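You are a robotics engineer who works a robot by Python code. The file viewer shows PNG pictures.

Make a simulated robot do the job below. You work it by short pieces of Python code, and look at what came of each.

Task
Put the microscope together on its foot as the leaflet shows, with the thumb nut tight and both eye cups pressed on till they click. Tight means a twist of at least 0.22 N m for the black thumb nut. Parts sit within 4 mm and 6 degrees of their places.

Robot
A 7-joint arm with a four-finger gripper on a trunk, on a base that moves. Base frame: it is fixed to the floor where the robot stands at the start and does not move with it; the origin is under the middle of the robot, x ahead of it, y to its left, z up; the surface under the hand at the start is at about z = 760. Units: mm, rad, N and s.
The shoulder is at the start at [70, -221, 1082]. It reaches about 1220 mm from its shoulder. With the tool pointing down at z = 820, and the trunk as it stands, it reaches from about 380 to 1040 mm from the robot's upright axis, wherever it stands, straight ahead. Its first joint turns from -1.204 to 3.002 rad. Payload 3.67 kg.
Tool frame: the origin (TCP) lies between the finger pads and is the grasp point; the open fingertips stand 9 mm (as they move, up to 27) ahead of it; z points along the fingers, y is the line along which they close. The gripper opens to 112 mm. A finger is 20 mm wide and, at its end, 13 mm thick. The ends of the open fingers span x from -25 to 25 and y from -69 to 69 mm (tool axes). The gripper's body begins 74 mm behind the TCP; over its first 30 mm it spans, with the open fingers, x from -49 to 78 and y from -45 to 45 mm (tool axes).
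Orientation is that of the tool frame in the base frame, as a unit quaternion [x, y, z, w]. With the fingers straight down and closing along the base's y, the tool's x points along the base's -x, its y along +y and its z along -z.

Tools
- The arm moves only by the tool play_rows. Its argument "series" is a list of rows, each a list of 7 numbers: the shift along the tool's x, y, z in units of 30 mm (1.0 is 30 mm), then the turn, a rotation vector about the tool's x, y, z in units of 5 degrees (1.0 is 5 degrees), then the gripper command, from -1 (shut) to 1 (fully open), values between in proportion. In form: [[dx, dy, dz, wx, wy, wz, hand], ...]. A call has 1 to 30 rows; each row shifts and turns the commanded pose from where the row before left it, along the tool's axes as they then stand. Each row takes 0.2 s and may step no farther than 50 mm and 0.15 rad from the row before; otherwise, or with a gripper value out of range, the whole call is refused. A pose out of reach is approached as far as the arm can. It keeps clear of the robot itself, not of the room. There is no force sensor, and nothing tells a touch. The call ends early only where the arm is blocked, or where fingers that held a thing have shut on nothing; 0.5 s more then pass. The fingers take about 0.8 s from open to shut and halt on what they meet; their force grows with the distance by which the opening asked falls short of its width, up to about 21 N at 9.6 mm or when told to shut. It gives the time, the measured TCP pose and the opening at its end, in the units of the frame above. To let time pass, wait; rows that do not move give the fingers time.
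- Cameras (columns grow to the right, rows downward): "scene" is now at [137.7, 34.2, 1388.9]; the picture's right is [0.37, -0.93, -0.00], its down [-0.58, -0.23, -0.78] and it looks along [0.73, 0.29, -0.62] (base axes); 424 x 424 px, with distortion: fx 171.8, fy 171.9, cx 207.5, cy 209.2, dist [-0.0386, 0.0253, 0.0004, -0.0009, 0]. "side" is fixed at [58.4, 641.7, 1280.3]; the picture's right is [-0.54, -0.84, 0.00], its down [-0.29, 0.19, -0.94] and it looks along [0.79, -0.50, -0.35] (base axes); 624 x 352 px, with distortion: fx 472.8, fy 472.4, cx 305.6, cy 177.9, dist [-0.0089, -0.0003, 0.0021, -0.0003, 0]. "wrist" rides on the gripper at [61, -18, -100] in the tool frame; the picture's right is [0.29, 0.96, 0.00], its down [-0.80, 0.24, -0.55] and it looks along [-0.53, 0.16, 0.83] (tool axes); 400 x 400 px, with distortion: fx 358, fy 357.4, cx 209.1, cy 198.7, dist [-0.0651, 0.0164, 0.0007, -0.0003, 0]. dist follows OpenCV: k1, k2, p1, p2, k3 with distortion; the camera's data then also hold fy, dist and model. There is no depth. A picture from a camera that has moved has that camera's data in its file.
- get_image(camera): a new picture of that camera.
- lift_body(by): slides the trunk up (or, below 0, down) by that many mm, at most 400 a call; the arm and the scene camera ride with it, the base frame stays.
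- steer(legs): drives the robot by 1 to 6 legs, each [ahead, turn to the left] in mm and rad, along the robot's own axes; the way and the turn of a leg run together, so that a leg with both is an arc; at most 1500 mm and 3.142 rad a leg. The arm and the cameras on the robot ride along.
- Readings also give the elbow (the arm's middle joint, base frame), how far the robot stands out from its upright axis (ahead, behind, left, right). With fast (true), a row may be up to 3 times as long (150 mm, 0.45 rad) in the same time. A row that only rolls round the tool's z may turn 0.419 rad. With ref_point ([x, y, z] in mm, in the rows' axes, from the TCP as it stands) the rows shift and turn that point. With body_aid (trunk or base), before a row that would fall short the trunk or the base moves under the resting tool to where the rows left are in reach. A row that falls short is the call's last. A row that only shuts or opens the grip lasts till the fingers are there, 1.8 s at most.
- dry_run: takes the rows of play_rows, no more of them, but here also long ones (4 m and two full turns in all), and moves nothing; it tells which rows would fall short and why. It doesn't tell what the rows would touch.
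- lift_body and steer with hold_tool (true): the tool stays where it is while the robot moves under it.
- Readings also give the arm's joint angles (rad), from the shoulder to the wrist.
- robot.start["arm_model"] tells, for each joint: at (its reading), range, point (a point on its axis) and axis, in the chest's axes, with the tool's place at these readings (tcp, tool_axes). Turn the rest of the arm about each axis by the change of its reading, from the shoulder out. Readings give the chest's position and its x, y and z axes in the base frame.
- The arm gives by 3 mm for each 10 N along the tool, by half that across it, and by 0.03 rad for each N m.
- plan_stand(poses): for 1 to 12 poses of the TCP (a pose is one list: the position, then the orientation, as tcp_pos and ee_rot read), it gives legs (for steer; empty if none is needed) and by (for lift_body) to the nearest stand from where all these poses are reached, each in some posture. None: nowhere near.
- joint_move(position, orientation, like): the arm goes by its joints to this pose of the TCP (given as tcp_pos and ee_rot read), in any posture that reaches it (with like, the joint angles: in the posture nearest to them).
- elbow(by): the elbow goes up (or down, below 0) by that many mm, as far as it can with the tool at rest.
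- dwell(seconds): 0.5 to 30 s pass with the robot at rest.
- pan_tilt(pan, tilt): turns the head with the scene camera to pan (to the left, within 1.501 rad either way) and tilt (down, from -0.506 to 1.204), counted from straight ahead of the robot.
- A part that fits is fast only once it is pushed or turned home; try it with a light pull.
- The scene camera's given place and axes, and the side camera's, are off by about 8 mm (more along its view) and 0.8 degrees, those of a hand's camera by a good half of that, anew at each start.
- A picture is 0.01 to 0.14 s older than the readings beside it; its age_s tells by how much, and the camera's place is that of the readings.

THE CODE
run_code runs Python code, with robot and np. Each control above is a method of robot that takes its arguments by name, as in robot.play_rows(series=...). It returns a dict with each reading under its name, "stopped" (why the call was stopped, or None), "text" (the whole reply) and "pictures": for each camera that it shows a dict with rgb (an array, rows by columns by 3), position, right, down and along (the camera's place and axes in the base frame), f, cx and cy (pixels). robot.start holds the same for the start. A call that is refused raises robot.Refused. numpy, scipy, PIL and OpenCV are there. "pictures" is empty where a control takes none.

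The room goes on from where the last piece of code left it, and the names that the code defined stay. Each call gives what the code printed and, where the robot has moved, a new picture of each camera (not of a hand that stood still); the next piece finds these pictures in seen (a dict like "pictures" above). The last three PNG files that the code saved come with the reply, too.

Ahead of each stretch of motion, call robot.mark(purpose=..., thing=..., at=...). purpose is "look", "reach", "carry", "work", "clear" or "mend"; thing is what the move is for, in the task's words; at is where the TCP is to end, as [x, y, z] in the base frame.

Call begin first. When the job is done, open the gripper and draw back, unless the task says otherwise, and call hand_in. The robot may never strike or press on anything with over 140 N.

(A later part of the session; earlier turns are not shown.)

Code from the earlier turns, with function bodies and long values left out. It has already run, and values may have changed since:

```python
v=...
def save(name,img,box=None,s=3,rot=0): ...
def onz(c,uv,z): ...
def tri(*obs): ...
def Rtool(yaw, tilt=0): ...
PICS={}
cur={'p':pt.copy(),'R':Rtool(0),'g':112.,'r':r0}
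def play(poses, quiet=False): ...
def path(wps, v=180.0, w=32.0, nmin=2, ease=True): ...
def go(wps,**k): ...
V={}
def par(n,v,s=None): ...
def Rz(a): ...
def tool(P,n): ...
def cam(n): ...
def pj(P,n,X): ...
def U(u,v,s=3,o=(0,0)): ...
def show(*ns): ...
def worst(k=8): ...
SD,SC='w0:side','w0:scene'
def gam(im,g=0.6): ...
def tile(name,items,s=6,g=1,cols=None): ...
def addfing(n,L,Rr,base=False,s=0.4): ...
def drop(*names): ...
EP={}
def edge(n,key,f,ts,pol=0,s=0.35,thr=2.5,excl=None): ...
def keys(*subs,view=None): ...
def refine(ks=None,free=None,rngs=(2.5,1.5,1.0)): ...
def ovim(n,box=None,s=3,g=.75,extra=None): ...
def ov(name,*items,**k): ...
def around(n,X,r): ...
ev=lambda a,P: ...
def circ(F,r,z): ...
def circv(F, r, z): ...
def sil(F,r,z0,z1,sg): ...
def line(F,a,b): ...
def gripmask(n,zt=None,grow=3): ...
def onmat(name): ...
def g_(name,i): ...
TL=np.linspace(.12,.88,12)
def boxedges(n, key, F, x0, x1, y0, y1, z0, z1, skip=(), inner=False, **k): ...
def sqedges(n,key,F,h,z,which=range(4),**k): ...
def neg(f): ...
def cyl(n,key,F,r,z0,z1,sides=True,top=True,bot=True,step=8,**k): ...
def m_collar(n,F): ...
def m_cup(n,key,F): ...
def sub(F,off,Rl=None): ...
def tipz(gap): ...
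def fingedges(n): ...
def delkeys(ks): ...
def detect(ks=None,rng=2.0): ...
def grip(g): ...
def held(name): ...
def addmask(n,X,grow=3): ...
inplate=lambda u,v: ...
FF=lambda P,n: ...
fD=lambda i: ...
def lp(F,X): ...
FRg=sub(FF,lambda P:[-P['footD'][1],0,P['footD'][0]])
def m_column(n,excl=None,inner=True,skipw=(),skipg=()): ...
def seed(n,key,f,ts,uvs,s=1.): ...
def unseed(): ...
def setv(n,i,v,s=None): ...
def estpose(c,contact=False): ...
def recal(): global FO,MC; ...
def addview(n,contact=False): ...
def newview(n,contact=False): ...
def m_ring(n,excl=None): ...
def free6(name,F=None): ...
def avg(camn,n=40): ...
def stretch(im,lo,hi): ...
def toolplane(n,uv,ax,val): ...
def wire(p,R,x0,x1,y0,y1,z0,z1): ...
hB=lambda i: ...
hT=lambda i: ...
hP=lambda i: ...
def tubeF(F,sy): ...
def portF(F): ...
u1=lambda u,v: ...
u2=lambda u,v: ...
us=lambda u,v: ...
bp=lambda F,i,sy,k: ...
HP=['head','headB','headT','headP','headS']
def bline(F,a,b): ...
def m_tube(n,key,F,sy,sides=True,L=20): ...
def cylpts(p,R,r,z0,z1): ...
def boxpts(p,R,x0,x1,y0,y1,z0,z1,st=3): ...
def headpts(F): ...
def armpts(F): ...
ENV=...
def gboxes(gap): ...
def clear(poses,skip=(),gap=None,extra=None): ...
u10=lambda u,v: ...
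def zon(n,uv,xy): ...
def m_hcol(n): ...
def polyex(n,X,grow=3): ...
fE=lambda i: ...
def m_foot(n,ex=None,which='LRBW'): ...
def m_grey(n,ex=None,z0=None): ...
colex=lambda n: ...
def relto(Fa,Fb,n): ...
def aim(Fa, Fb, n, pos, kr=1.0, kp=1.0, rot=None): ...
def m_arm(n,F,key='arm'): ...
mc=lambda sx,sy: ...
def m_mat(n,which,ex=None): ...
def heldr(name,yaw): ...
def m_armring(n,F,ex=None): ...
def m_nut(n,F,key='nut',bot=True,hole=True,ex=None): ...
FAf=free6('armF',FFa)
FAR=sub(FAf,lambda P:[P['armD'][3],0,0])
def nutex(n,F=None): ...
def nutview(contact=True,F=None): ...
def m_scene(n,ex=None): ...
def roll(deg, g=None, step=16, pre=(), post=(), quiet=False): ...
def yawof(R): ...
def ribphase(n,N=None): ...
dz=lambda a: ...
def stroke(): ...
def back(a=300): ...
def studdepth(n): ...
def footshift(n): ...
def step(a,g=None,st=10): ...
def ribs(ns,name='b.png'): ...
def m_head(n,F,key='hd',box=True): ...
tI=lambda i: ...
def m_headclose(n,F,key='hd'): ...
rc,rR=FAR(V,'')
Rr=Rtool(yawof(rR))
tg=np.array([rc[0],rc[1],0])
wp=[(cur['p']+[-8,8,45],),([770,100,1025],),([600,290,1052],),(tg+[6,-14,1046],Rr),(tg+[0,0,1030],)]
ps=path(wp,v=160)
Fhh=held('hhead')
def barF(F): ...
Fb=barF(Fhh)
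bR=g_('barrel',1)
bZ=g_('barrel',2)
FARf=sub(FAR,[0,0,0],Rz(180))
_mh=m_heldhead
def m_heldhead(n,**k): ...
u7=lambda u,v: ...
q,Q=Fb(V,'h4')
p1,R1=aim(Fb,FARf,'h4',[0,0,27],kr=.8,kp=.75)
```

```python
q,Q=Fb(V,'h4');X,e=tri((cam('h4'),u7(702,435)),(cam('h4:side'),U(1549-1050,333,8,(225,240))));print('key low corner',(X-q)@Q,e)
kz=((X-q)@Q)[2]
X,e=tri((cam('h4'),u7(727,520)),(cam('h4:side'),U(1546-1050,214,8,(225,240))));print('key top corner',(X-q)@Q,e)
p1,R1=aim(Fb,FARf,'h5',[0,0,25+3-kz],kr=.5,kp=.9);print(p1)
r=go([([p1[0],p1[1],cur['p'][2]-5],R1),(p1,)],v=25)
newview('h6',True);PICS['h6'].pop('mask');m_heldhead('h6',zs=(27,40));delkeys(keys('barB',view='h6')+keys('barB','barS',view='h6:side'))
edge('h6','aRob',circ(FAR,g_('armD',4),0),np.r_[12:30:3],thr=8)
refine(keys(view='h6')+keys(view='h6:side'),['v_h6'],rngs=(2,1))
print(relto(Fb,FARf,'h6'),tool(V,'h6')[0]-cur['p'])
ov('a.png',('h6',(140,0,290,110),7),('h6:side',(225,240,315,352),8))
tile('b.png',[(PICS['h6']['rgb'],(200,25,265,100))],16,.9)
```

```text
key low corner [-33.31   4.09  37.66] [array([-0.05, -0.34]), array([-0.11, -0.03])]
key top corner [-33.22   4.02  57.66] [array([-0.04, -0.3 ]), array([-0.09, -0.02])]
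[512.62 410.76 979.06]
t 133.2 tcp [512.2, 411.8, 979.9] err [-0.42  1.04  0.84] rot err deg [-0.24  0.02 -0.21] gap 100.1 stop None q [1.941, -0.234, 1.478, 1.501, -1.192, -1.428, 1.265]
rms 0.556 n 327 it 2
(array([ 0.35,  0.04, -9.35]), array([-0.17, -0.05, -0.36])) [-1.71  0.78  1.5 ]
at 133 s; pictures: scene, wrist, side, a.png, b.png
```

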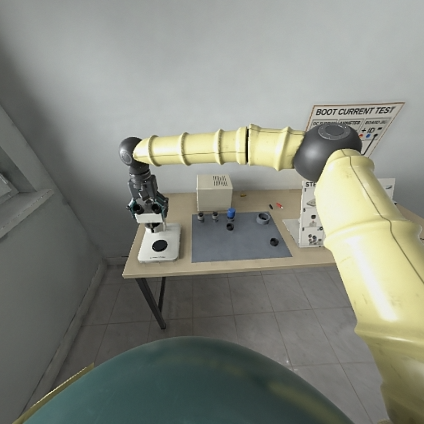

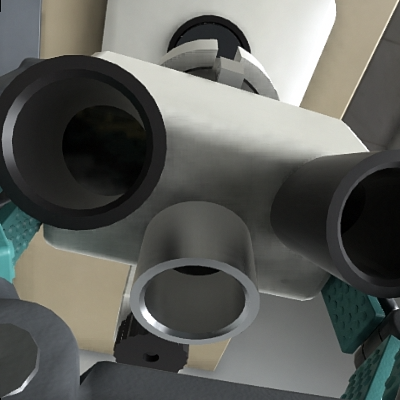

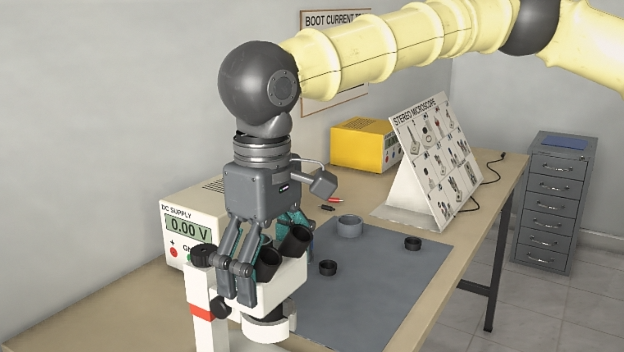

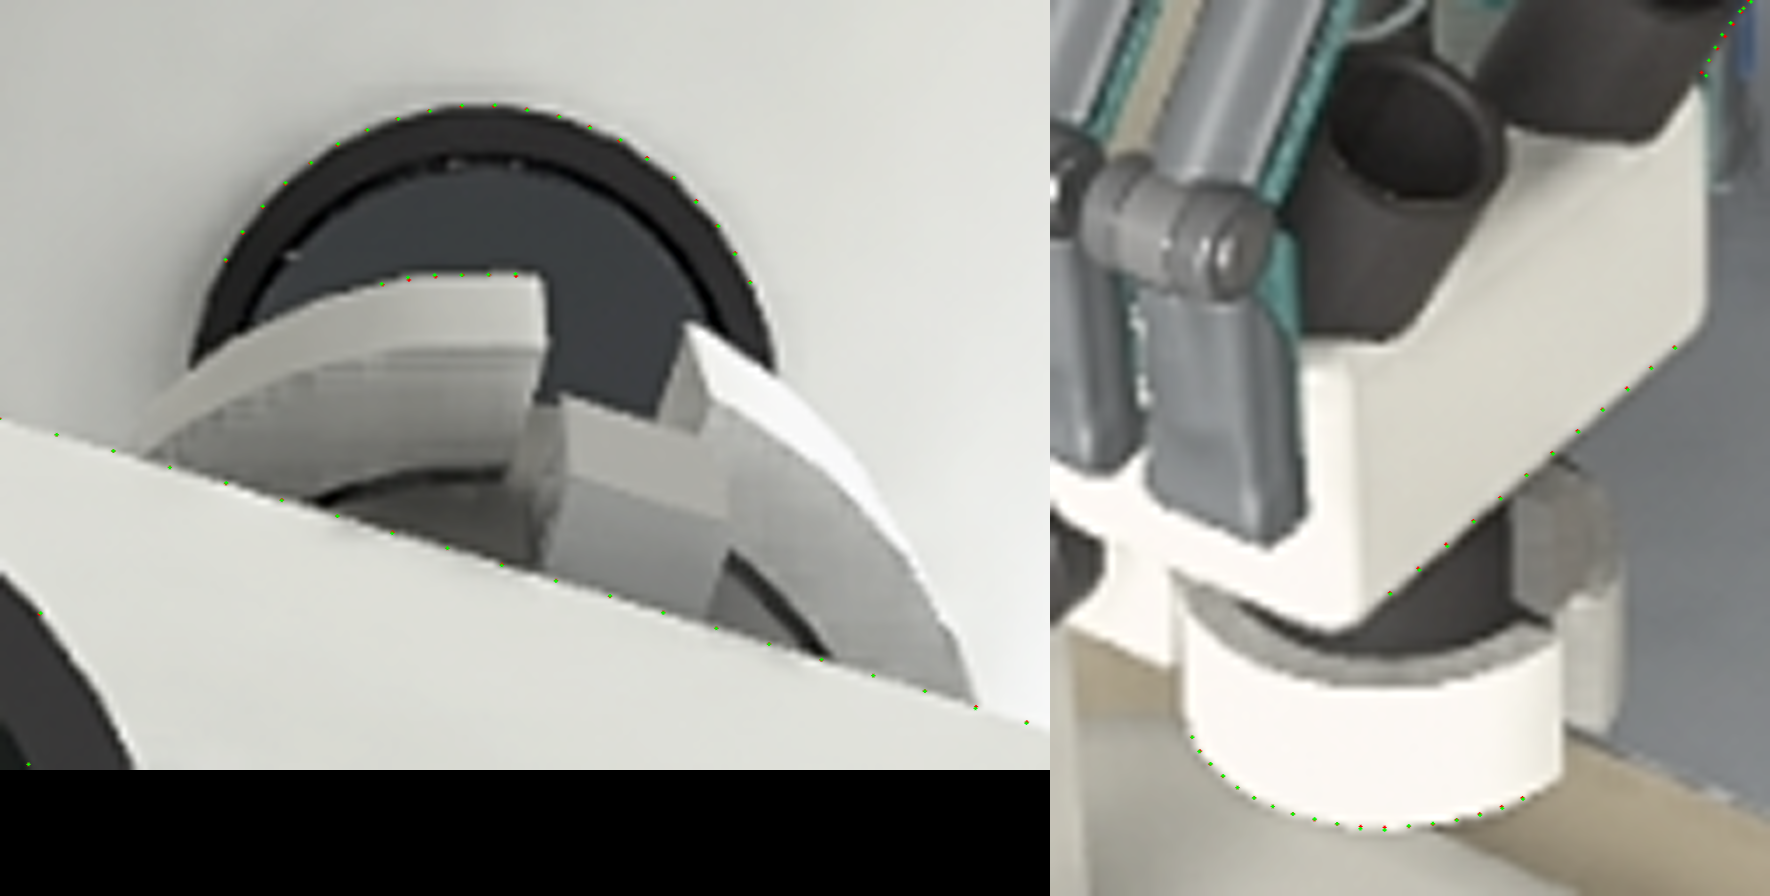

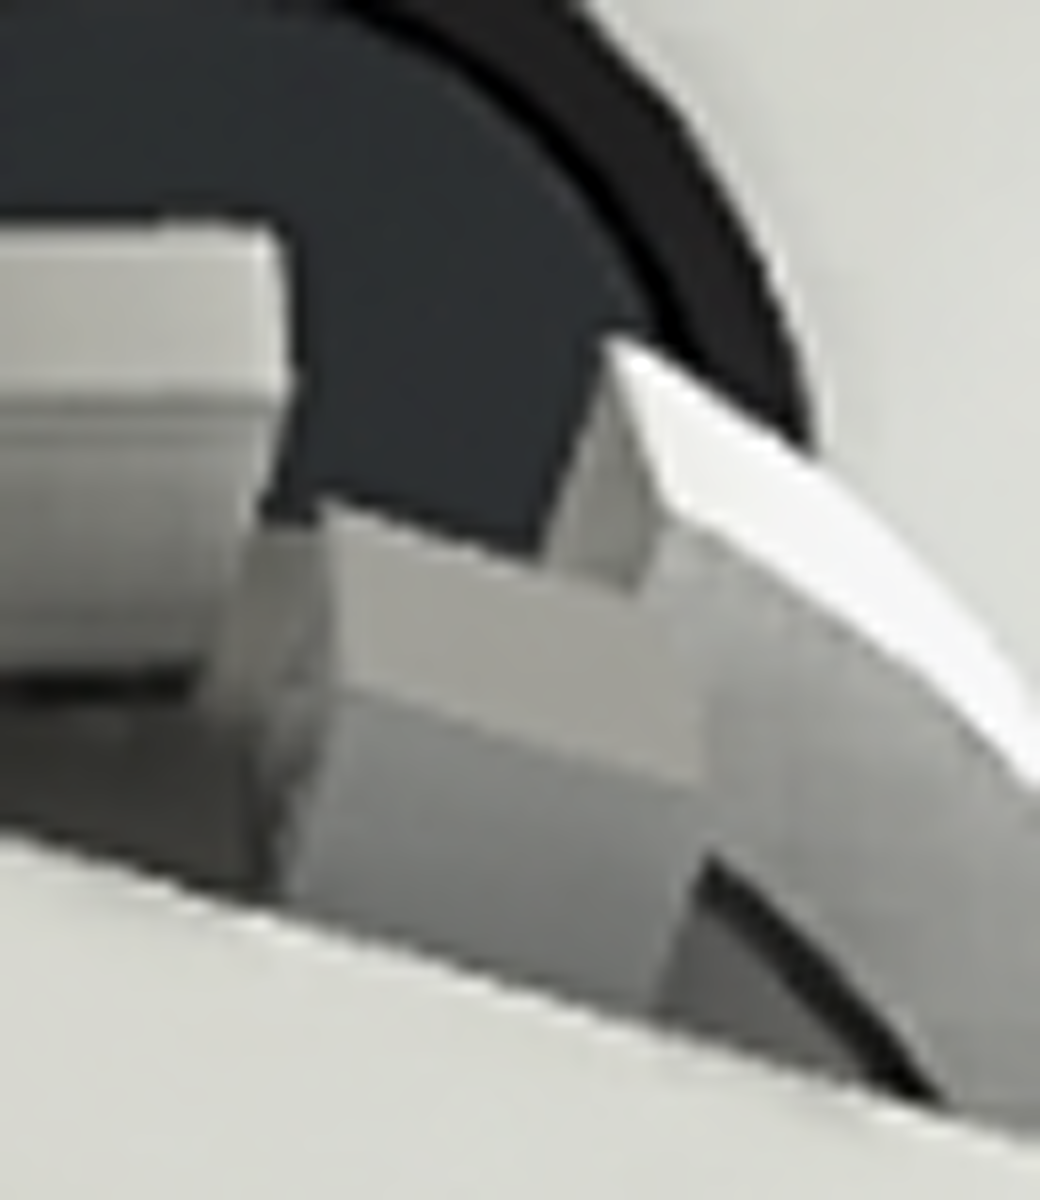

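```python
u16=lambda u,v:U(u,v,16,(200,25))
q,Q=FARf(V,'');sl=(onz(cam('h6'),[u16(295,390),u16(262,515),u16(668,510),u16(635,590)],q[2]+25)-q)@Q;print(sl)
print((onz(cam('h6'),[u16(275,225),u16(606,338)],q[2])-q)@Q)
zk=relto(Fb,FARf,'h6')[0][2]+37.7
ky=(onz(cam('h6'),[u16(320,495),u7(702,435)],q[2]+zk)-q)@Q;print(ky);print((onz(cam('h6'),[u16(340,688),u16(710,792)],q[2]+zk+20)-q)@Q)
```

```text
[[-34.63  -5.44  25.  ]
 [-31.37  -5.37  25.  ]
 [-34.47   4.84  25.  ]
 [-32.29   4.65  25.  ]]
[[-34.73  -5.7    0.  ]
 [-34.42   4.76   0.  ]]
[[-32.9   -4.31  28.35]
 [-32.86   4.51  28.36]]
[[-32.67  -4.16  48.35]
 [-32.8    4.67  48.36]]
at 133 s; pictures: none, as the robot has not moved
```

```python
def headview(n):
    newview(n,True);PICS[n].pop('mask');m_heldhead(n,zs=(27,40));delkeys(keys('barB',view=n)+keys('barB','barS','aRb',view=n+':side'))
    edge(n,'aRob',circ(FAR,g_('armD',4),0),np.r_[12:30:3],thr=8)
    refine(keys(view=n)+keys(view=n+':side'),['v_'+n],rngs=(2,1))
    rel=relto(Fb,FARf,n);e=tool(V,n)[0]-cur['p'];print(rel,e)
    ov('a.png',(n,None,2),(n+':side',(215,220,325,352),7));return rel,e
r=go([(cur['p']+[0,0,-1.5],Rz(.6)@cur['R']),(cur['p']+[0,0,-7.5],)],v=12)
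rel,e=headview('h7')
if e[2]<2.8:
    r=go([(cur['p']+[0,0,-35.3-rel[0][2]-1.2],)],v=22)
    rel,e=headview('h8')
```

```text
t 134.7 tcp [511.7, 411.3, 972.2] err [-0.92  0.54  0.64] rot err deg [-0.29  0.25 -0.23] gap 100.1 stop None q [1.929, -0.236, 1.478, 1.503, -1.204, -1.431, 1.26]
rms 0.523 n 325 it 2
(array([  0.34,  -0.28, -16.26]), array([-0.29,  0.13,  0.22])) [-1.4   0.77  2.1 ]
t 136.1 tcp [510.9, 411.6, 956.5] err [-1.72  0.84  5.18] rot err deg [-0.04  0.18 -0.  ] gap 100.1 stop None q [1.908, -0.236, 1.463, 1.513, -1.227, -1.41, 1.267]
rms 0.573 n 322 it 1
(array([  0.36,  -0.24, -32.71]), array([-0.07, -0.03,  0.23])) [-1.48  0.37  5.89]
at 136 s; pictures: scene, wrist, side, a.png
```

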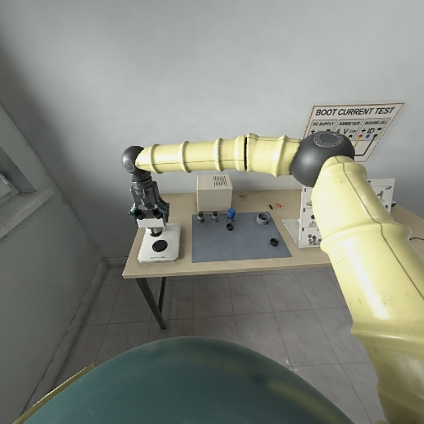

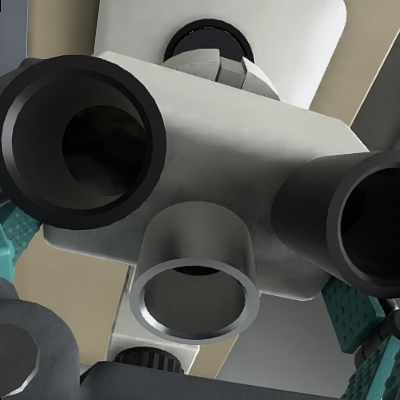

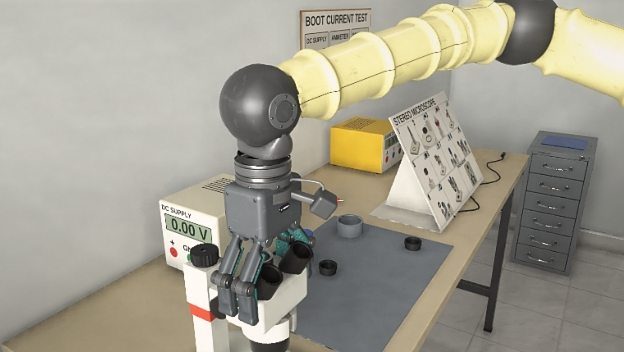

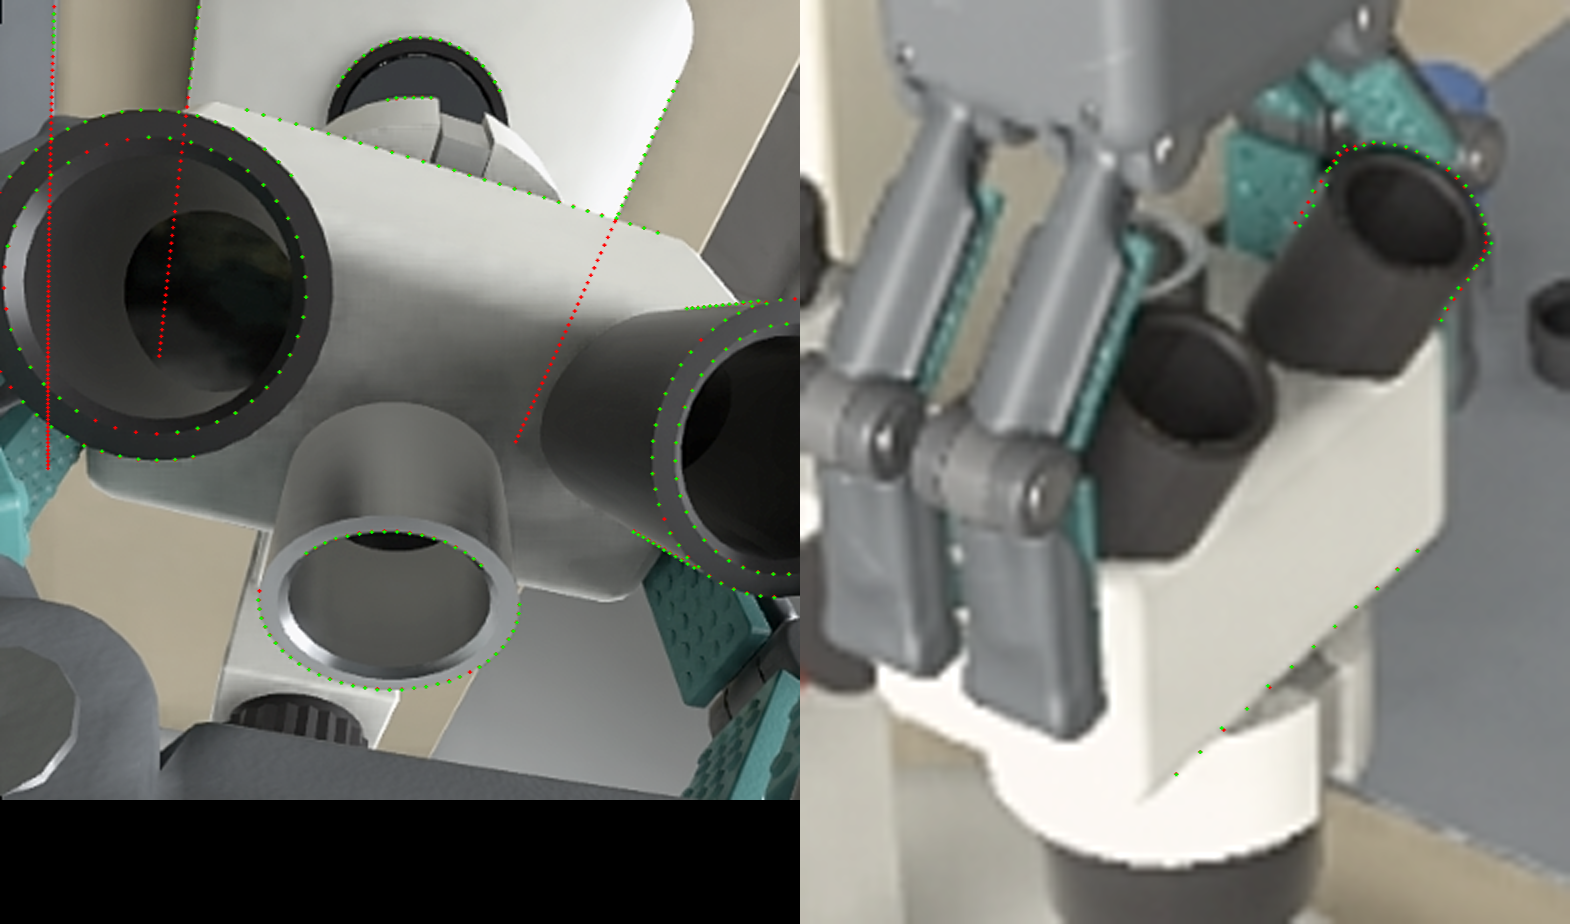

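```python
par('blue',V['blueC'][:2]);par('blueD',[17,27,65,13],[2,3,3,1])  # r, z bottom of blue, z top, barrel r
par('ep1',V['ep1C'][:2]);par('ep2',V['ep2C'][:2]);par('epD',[15,18,39,12.3,45,9,46.5],[1,3,3,1,2,1,2]) # body r,z0,z1, black r, z, lens r, z
bD=lambda i:g_('blueD',i);eD=lambda i:g_('epD',i)
def m_blue(n,F,key='blue',**k): cyl(n,key,F,bD(0),bD(1),bD(2),step=6,**k)
def m_ep(n,F,key,lens=True,bot=True,top=True,sides=True,**k):
    if sides:
        for sg in (-1,1): edge(n,key+'S%d'%sg,sil(F,eD(0),eD(1),eD(2),sg),np.linspace(.15,.85,8),**k)
    if bot: edge(n,key+'B',circv(F,eD(0),eD(1)),np.arange(-60,61,6),**k)
    edge(n,key+'K',circv(F,eD(3),eD(2)),np.arange(-66,67,6),**k)
    if top: edge(n,key+'T',circv(F,eD(3),eD(4)),np.arange(140,221,6),**k)
    if lens: edge(n,key+'L',circv(F,eD(5),eD(6)),np.arange(0,360,10),**k)
for n in ['w2',SD,'w47']: m_blue(n,onmat('blue'))
for n in ['w2','w29','w30','w47',SD]: m_ep(n,onmat('ep1'),'ep1',lens=n!=SD)
for n in ['w2','w47',SD]: m_ep(n,onmat('ep2'),'ep2',lens=n!=SD)
m_ep('w29',onmat('ep2'),'ep2',sides=False,excl=lambda u,v:u>27 and v>102);m_cup('w47','cup2',onmat('cup2'));m_mat('w47','B',lambda u,v:v<305)
drop('blueC','ep1C','ep2C')
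refine(keys('blue','ep')+keys(view='w47'),['blue','blueD','ep1','ep2','epD','v_w47'],rngs=(4,3,2,1));show('blue','blueD','ep1','ep2','epD')
ov('a.png',('w2',(180,245,330,360),6),('w47',(160,220,245,380),6));ov('b.png',('w30',(60,210,165,360),6),(SD,(240,222,320,310),10))
```

```text
rms 0.76 n 921 it 3
blue [814.83 166.54] +- [0.09 0.1 ]
blueD [18.55 29.45 64.32 13.  ] +- [0.08 0.15 0.18 1.  ]
ep1 [746.89 310.98] +- [0.05 0.06]
ep2 [778.69 243.46] +- [0.06 0.06]
epD [15.82 19.45 38.21 12.63 46.22 10.4  48.28] +- [0.04 0.09 0.13 0.1  0.1  0.04 0.06]
at 136 s; pictures: a.png, b.png
```

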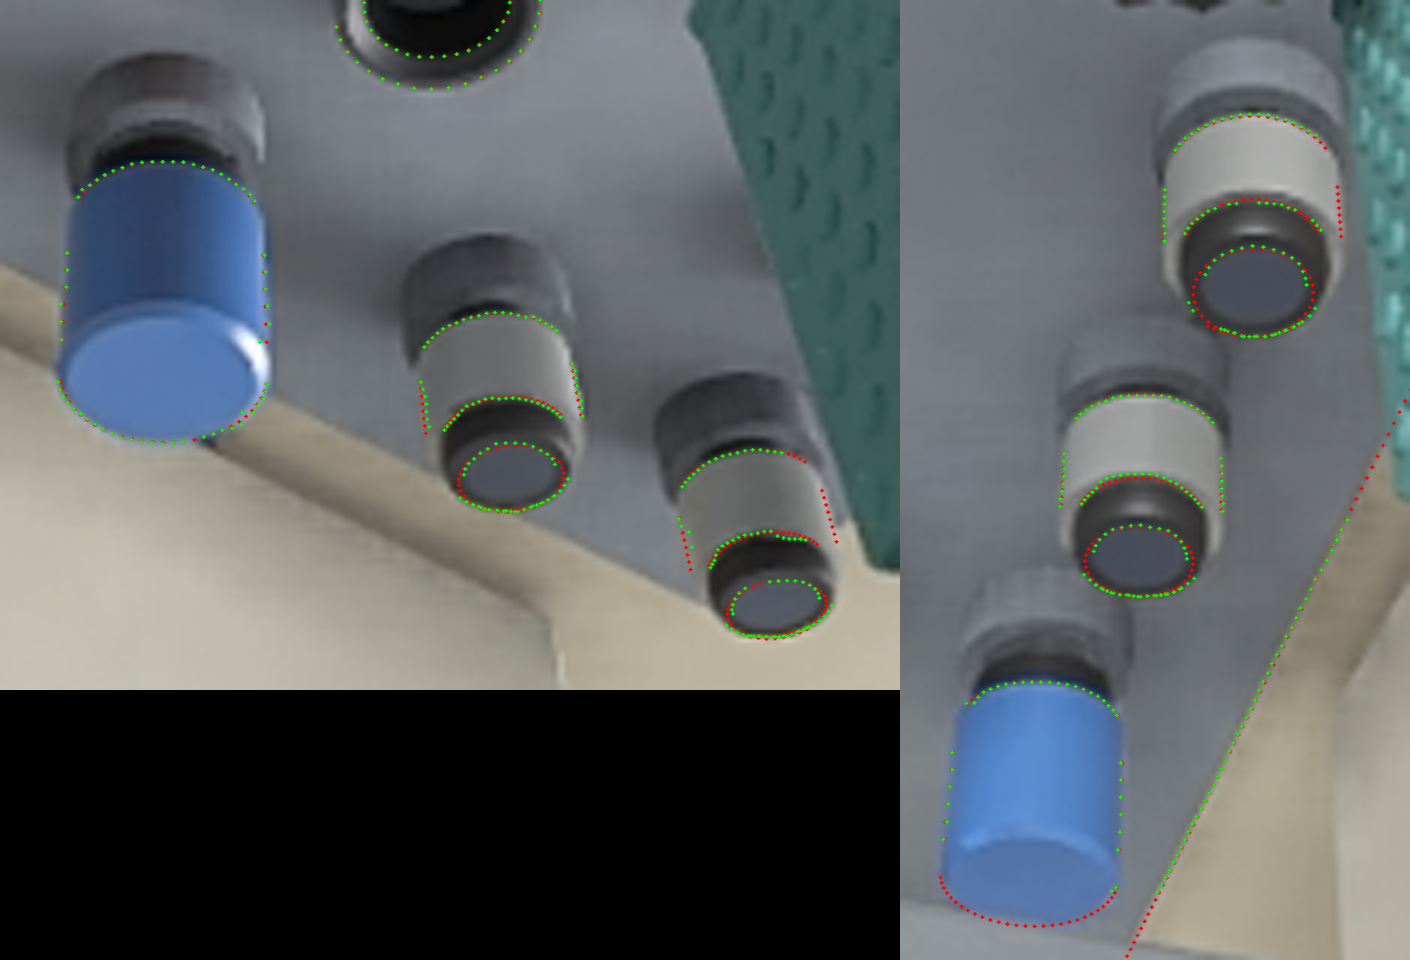

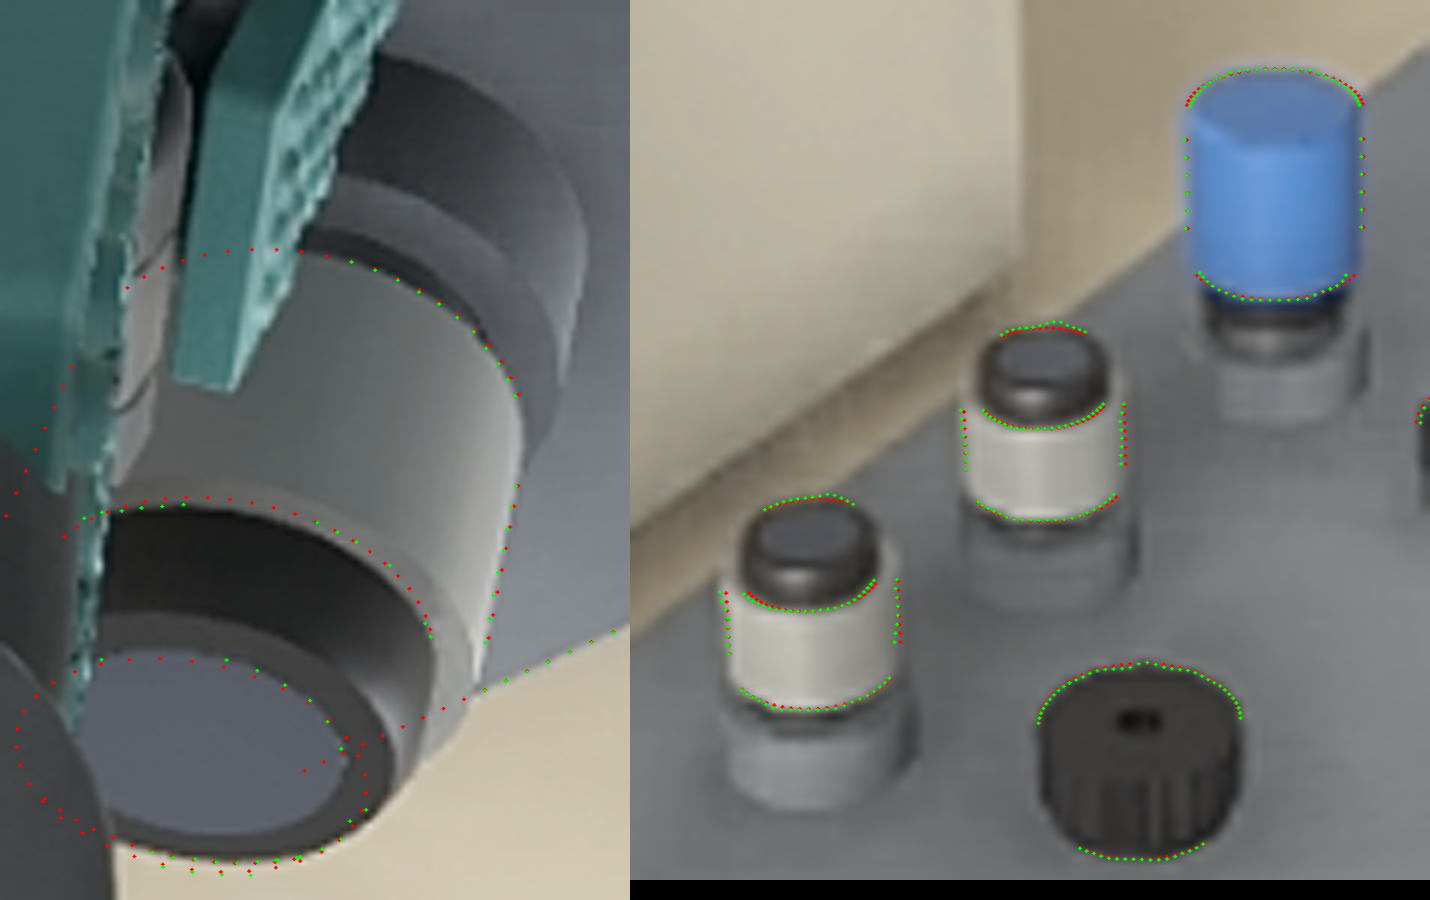

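```python
delkeys(keys('ep1L','ep2L','ep1T','ep2T','ep1K','ep2K')+keys('blue',view='w47'))
robot.mark(purpose='clear',thing='microscope head',at=[514,405,1030])
r=play([(cur['p']+[0,0,3.5],cur['R'],112)]);r=grip(112) if r['finger_gap']<110 else r
par('headF',[0,0,-32.7,0,0,0],[.4,.4,.5,.3,.3,1]);FHf=free6('headF',FARf)
newview('h9');PICS['h9'].pop('mask');m_headclose('h9',FHf,'hf');delkeys(keys('hfbt',view='h9'));above=lambda u,v:v>min(50+(u-108)*.295,125) or (u<110 and v>52)
m_foot('h9',above,'LR');edge('h9','ringOB',circv(FRg,fD(3),0),np.arange(-60,61,6))
refine(keys(view='h9'),['headF','v_h9'],rngs=(8,4,2,1));show('headF')
ENV['head']=headpts(FHf)
pb=np.array([*V['blue'],825.]);Rb=Rtool(25)
wp=[(cur['p']+[0,0,45],),(cur['p']+[4,-10,78],),([620,300,1020],Rb,85),(pb+[-22,14,105],Rb,56),(pb+[0,0,48],Rb,54)]
ps=path(wp);print(len(ps),clear(ps))
robot.mark(purpose='reach',thing='blue camera',at=[float(x) for x in pb])
r=play(ps)
newview('b0');par('blue2',V['blue']);m_blue('b0',onmat('blue2'));m_mat('b0','B')
refine(keys(view='b0'),['blue2','v_b0'],rngs=(4,2,1));show('blue2','blue');print(tool(V,'b0')[0]-cur['p'])
ov('a.png','b0');tile('b.png',[(PICS['b0']['side']['rgb'],(175,225,325,352))],8,1.)
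```

```text
t 136.9 tcp [510.7, 410.5, 956.1] err [-1.92 -0.26  1.28] rot err deg [-0.02  0.07 -0.36] gap 112.0 stop None q [1.908, -0.236, 1.461, 1.517, -1.227, -1.408, 1.271]
rms 0.35 n 257 it 1
headF [  0.59   0.09 -32.88   0.01  -0.05   0.12] +- [0.12 0.16 0.16 0.08 0.06 0.07]
16 {'head': (6.9, 0, 11), 'blue': (21.1, 15, 11)}
t 140.7 tcp [813.7, 165.8, 873.3] err [-1.13 -0.74  0.3 ] rot err deg [ 0.25 -0.06 -0.04] gap 55.1 stop None q [1.742, 0.126, 1.337, 1.307, -1.347, -1.412, 0.709]
rms 0.761 n 89 it 2
blue2 [815.25 165.96] +- [0.2  0.35]
blue [814.83 166.54] +- 
[-0.9  -0.55 -0.33]
at 141 s; pictures: scene, wrist, side, a.png, b.png
```

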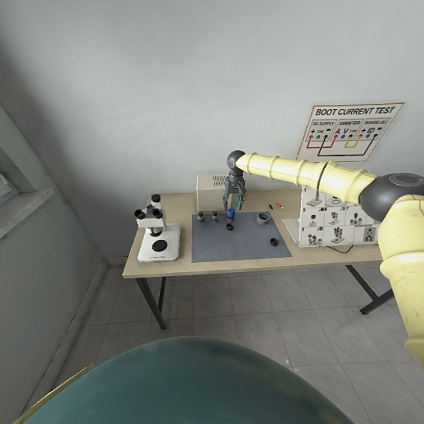

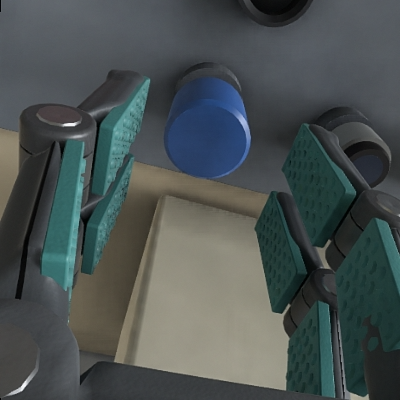

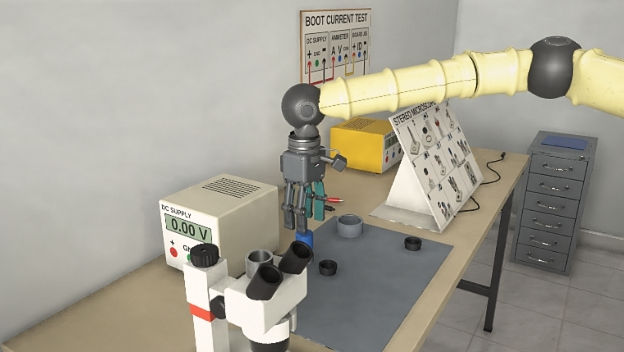

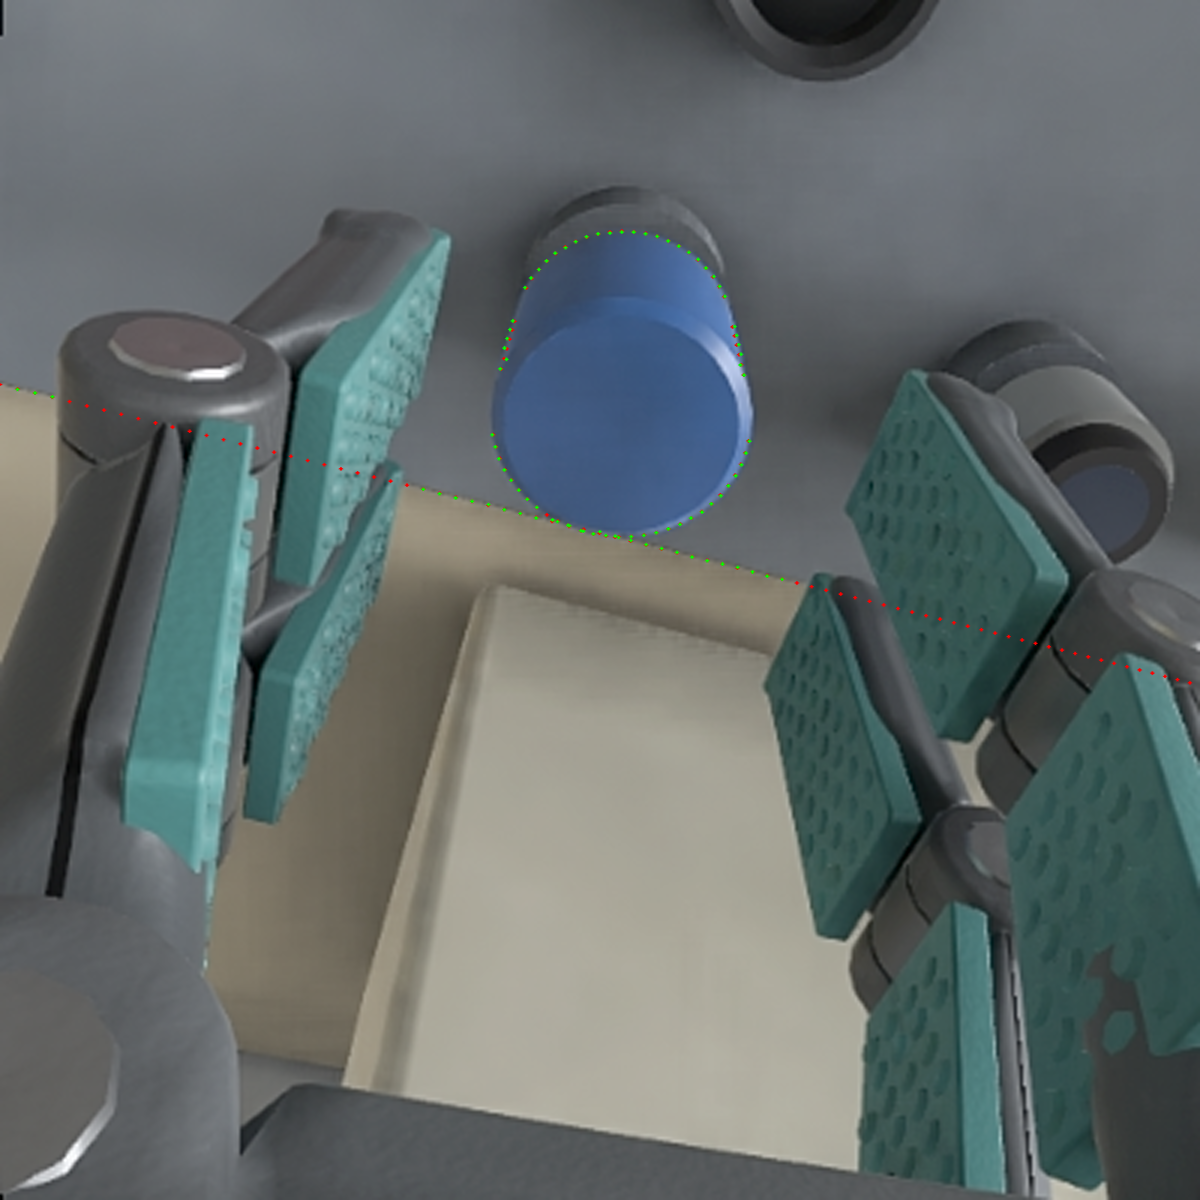

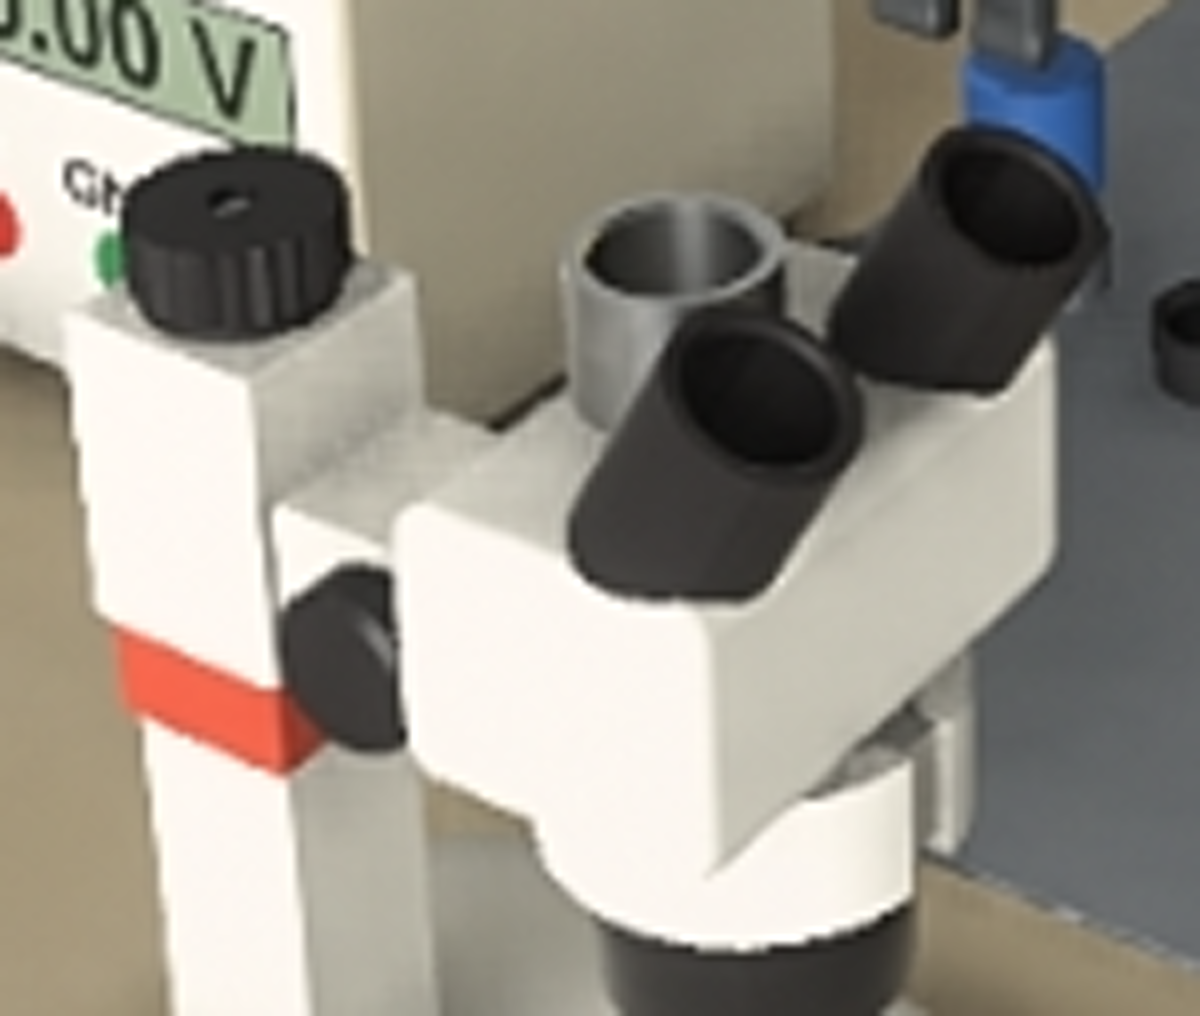

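```python
e=tool(V,'b0')[0]-cur['p'];tg=np.array([*V['blue2'],825.])-.7*e
r=go([(tg,None,50)],v=70)
newview('b1');par('blue3',V['blue2']);m_blue('b1',onmat('blue3'))
refine(keys(view='b1'),['blue3','v_b1'],rngs=(4,2,1));p,R=tool(V,'b1');rel=R.T@(onmat('blue3')(V,'')[0]-p);print(p-cur['p'],rel)
nk=sum(len(EP[k]) for k in keys('blue',view='b1') if k in EP);print(nk)
ov('a.png','b1')
if abs(rel[:2]).max()<1.5 and nk>35:
    r=grip(24);newview('b2');save('b.png',gam(PICS['b2']['rgb'],.75))
```

```text
t 142.3 tcp [814.0, 166.6, 828.1] err [-1.88  0.25  2.87] rot err deg [ 0.11  0.02 -0.04] gap 48.8 stop None q [1.693, 0.122, 1.318, 1.304, -1.386, -1.375, 0.712]
rms 0.997 n 55 it 3
[-1.5  -0.26  2.  ] [-0.94  0.12 65.17]
55
t 142.9 tcp [813.9, 164.2, 827.8] err [-1.98 -2.15  2.57] rot err deg [ 0.22  0.05 -0.04] gap 36.9 stop None q [1.693, 0.124, 1.316, 1.307, -1.384, -1.374, 0.714]
at 143 s; pictures: scene, wrist, side, a.png, b.png
```

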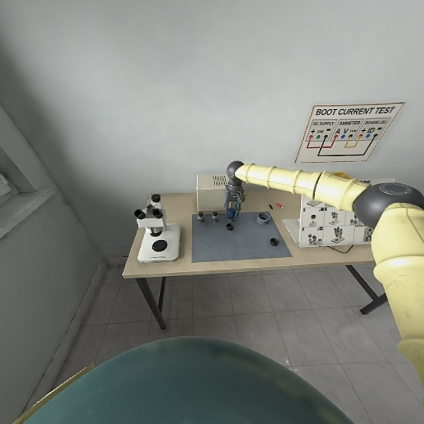

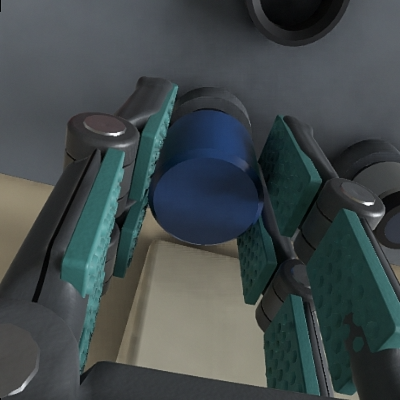

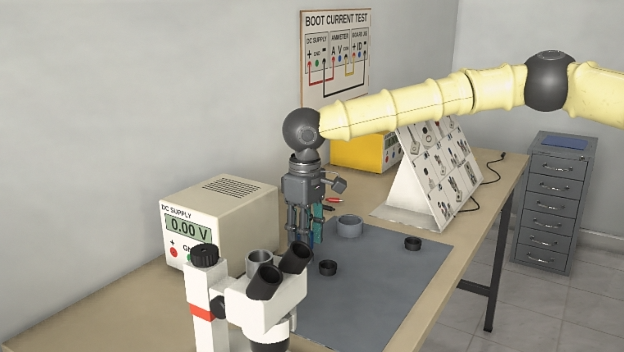

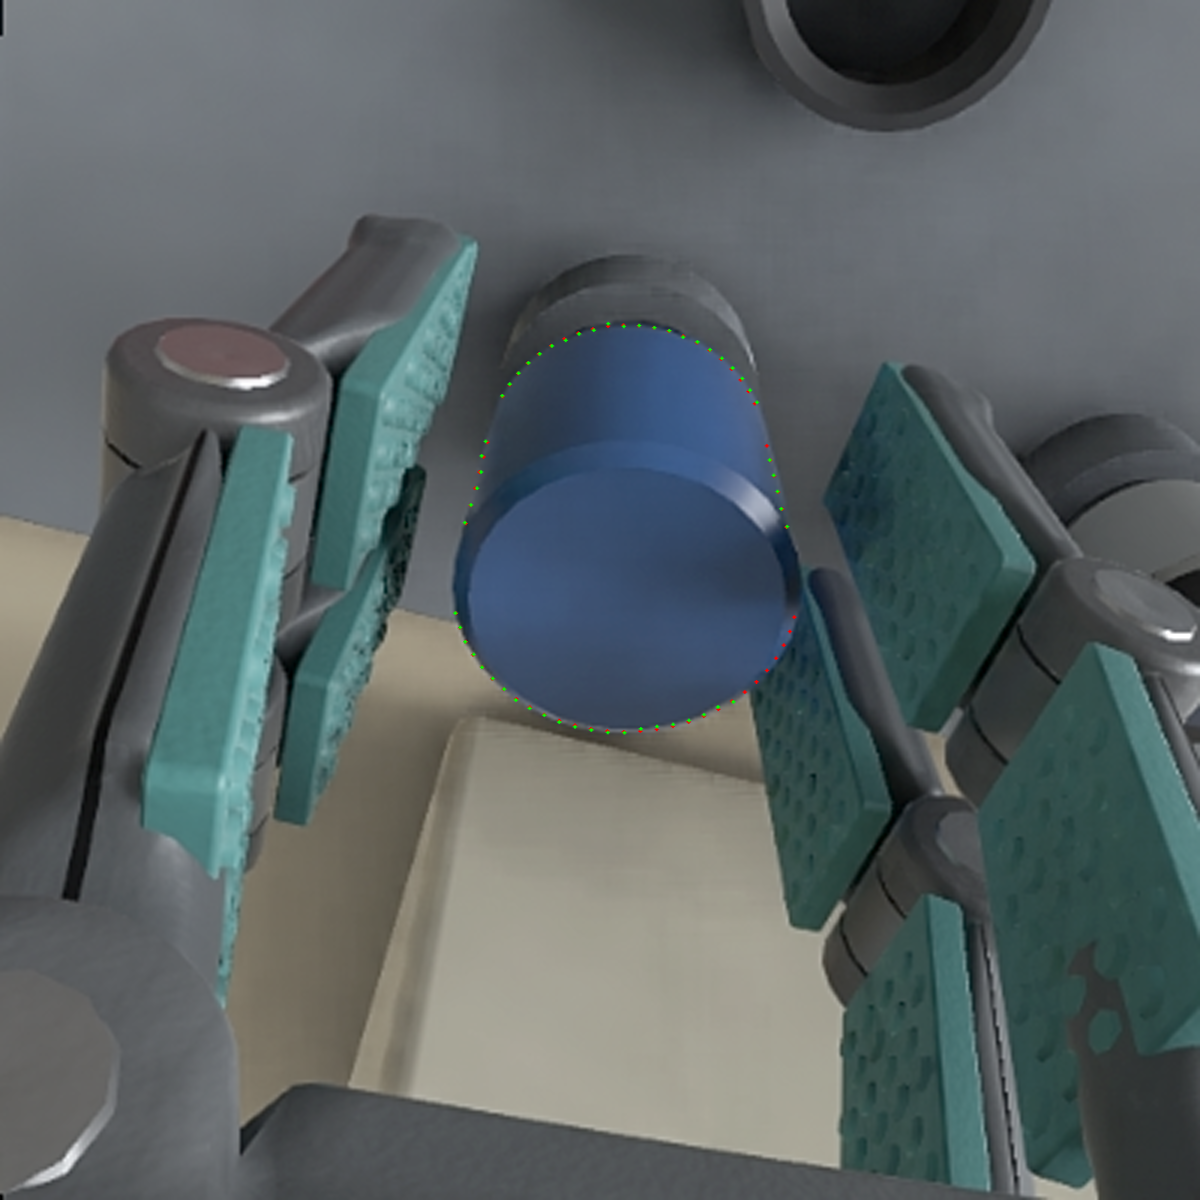

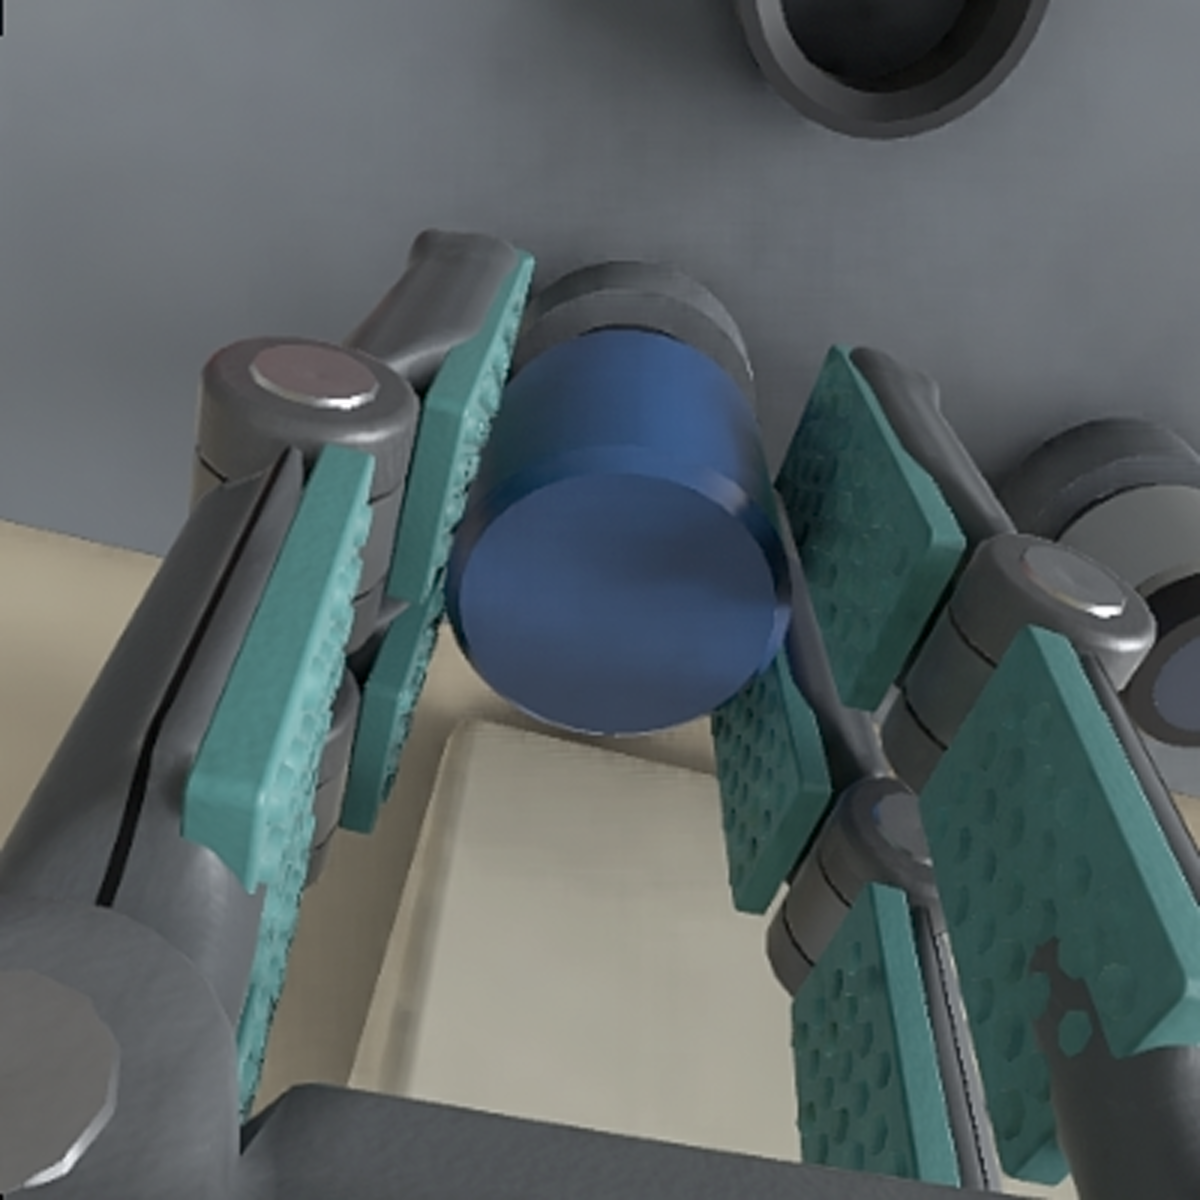

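```python
drop('blue2','blue3');delkeys(keys(view='b0'))
FP=portF(FHf);pp,pR=FP(V,'');print(pp);tg=np.array([pp[0],pp[1],0])-Rb@[-1.2,0,0]+[1,-.3,0]
wp=[(cur['p']+[0,0,30],),(cur['p']+[-12,6,90],),([680,280,1060],),(tg+[14,-26,1090],),(tg+[1,-2,1082],),(tg+[0,0,1066],)]
ps=path(wp,v=165);print(len(ps),clear(ps,skip=('blue',),gap=37,extra=[(-20,18,-19,19,-2,36),(-15,13,-14,14,36,66)]))
robot.mark(purpose='carry',thing='blue camera',at=[float(pp[0]),float(pp[1]),1036])
r=play(ps)
newview('b3');ov('a.png',('b3',None,3),('b3:side',(215,170,325,320),8))
```

```text
[521.93 416.24 990.54]
18 {'head': (9.4, 17, 17), 'ep2': (38.3, 0, 11), 'cup2': (34.2, 0, 17), 'psu': (26.1, 0, 1)}
t 147.0 tcp [521.3, 416.4, 1068.4] err [-0.54  0.97  2.4 ] rot err deg [ 0.11  0.02 -0.04] gap 36.9 stop None q [2.018, -0.234, 1.557, 1.415, -1.122, -1.522, 1.201]
at 147 s; pictures: scene, wrist, side
```

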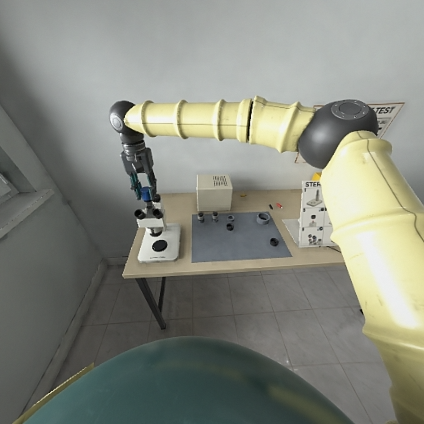

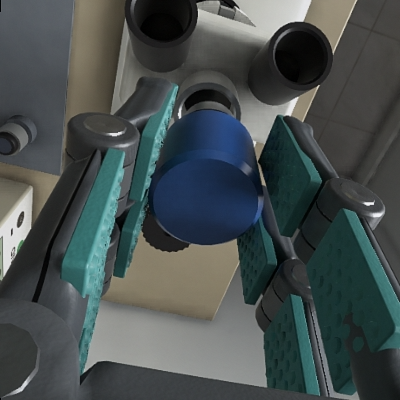

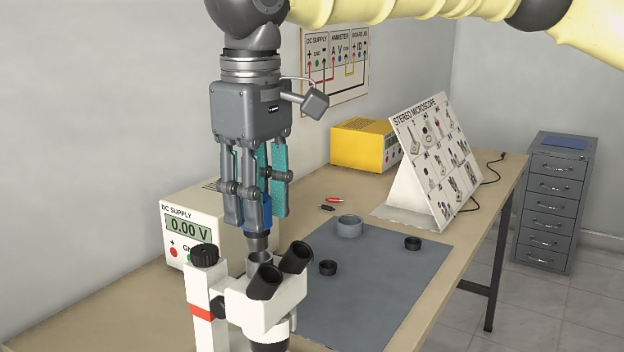

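```python
par('hblue',[-1.2,0,65,0,0,0],[3,1,3,.03,.03,.001]);HB=held('hblue')
par('bbar',[13,20],[1,2])
for n in ('b3','b3:side'):
    m_blue(n,HB,key='hb')
    for sg in (-1,1): edge(n,'hbb%d'%sg,sil(HB,g_('bbar',0),0,g_('bbar',1),sg),np.linspace(.1,.7,6))
    edge(n,'hbbB',circv(HB,g_('bbar',0),0.7),np.arange(-60,61,8))
    m_head(n,FHf,box=False)
u,v=pj('b3:side',np.array([pp]))[0];print(u,v)
ov('a.png',('b3',(60,60,340,340),3),('b3:side',(int(u-45),int(v-60),int(u+45),int(v+40)),8))
```

```text
Traceback (most recent call last):
  File "code80", line 8, in <module>
    u,v=pj('b3:side',np.array([pp]))[0];print(u,v)
        ~~^^^^^^^^^^^^^^^^^^^^^^^^^^
TypeError: pj() missing 1 required positional argument: 'X'
at 147 s; pictures: none, as the robot has not moved
```

```python
u,v=pj(V,'b3:side',np.array([pp]))[0];print(u,v);SB=(int(u-45),int(v-60),int(u+45),int(v+40))
ov('a.png',('b3',(60,60,340,340),3),('b3:side',SB,8))
```

```text
258.5970935501292 255.66009500182827
at 147 s; pictures: a.png
```

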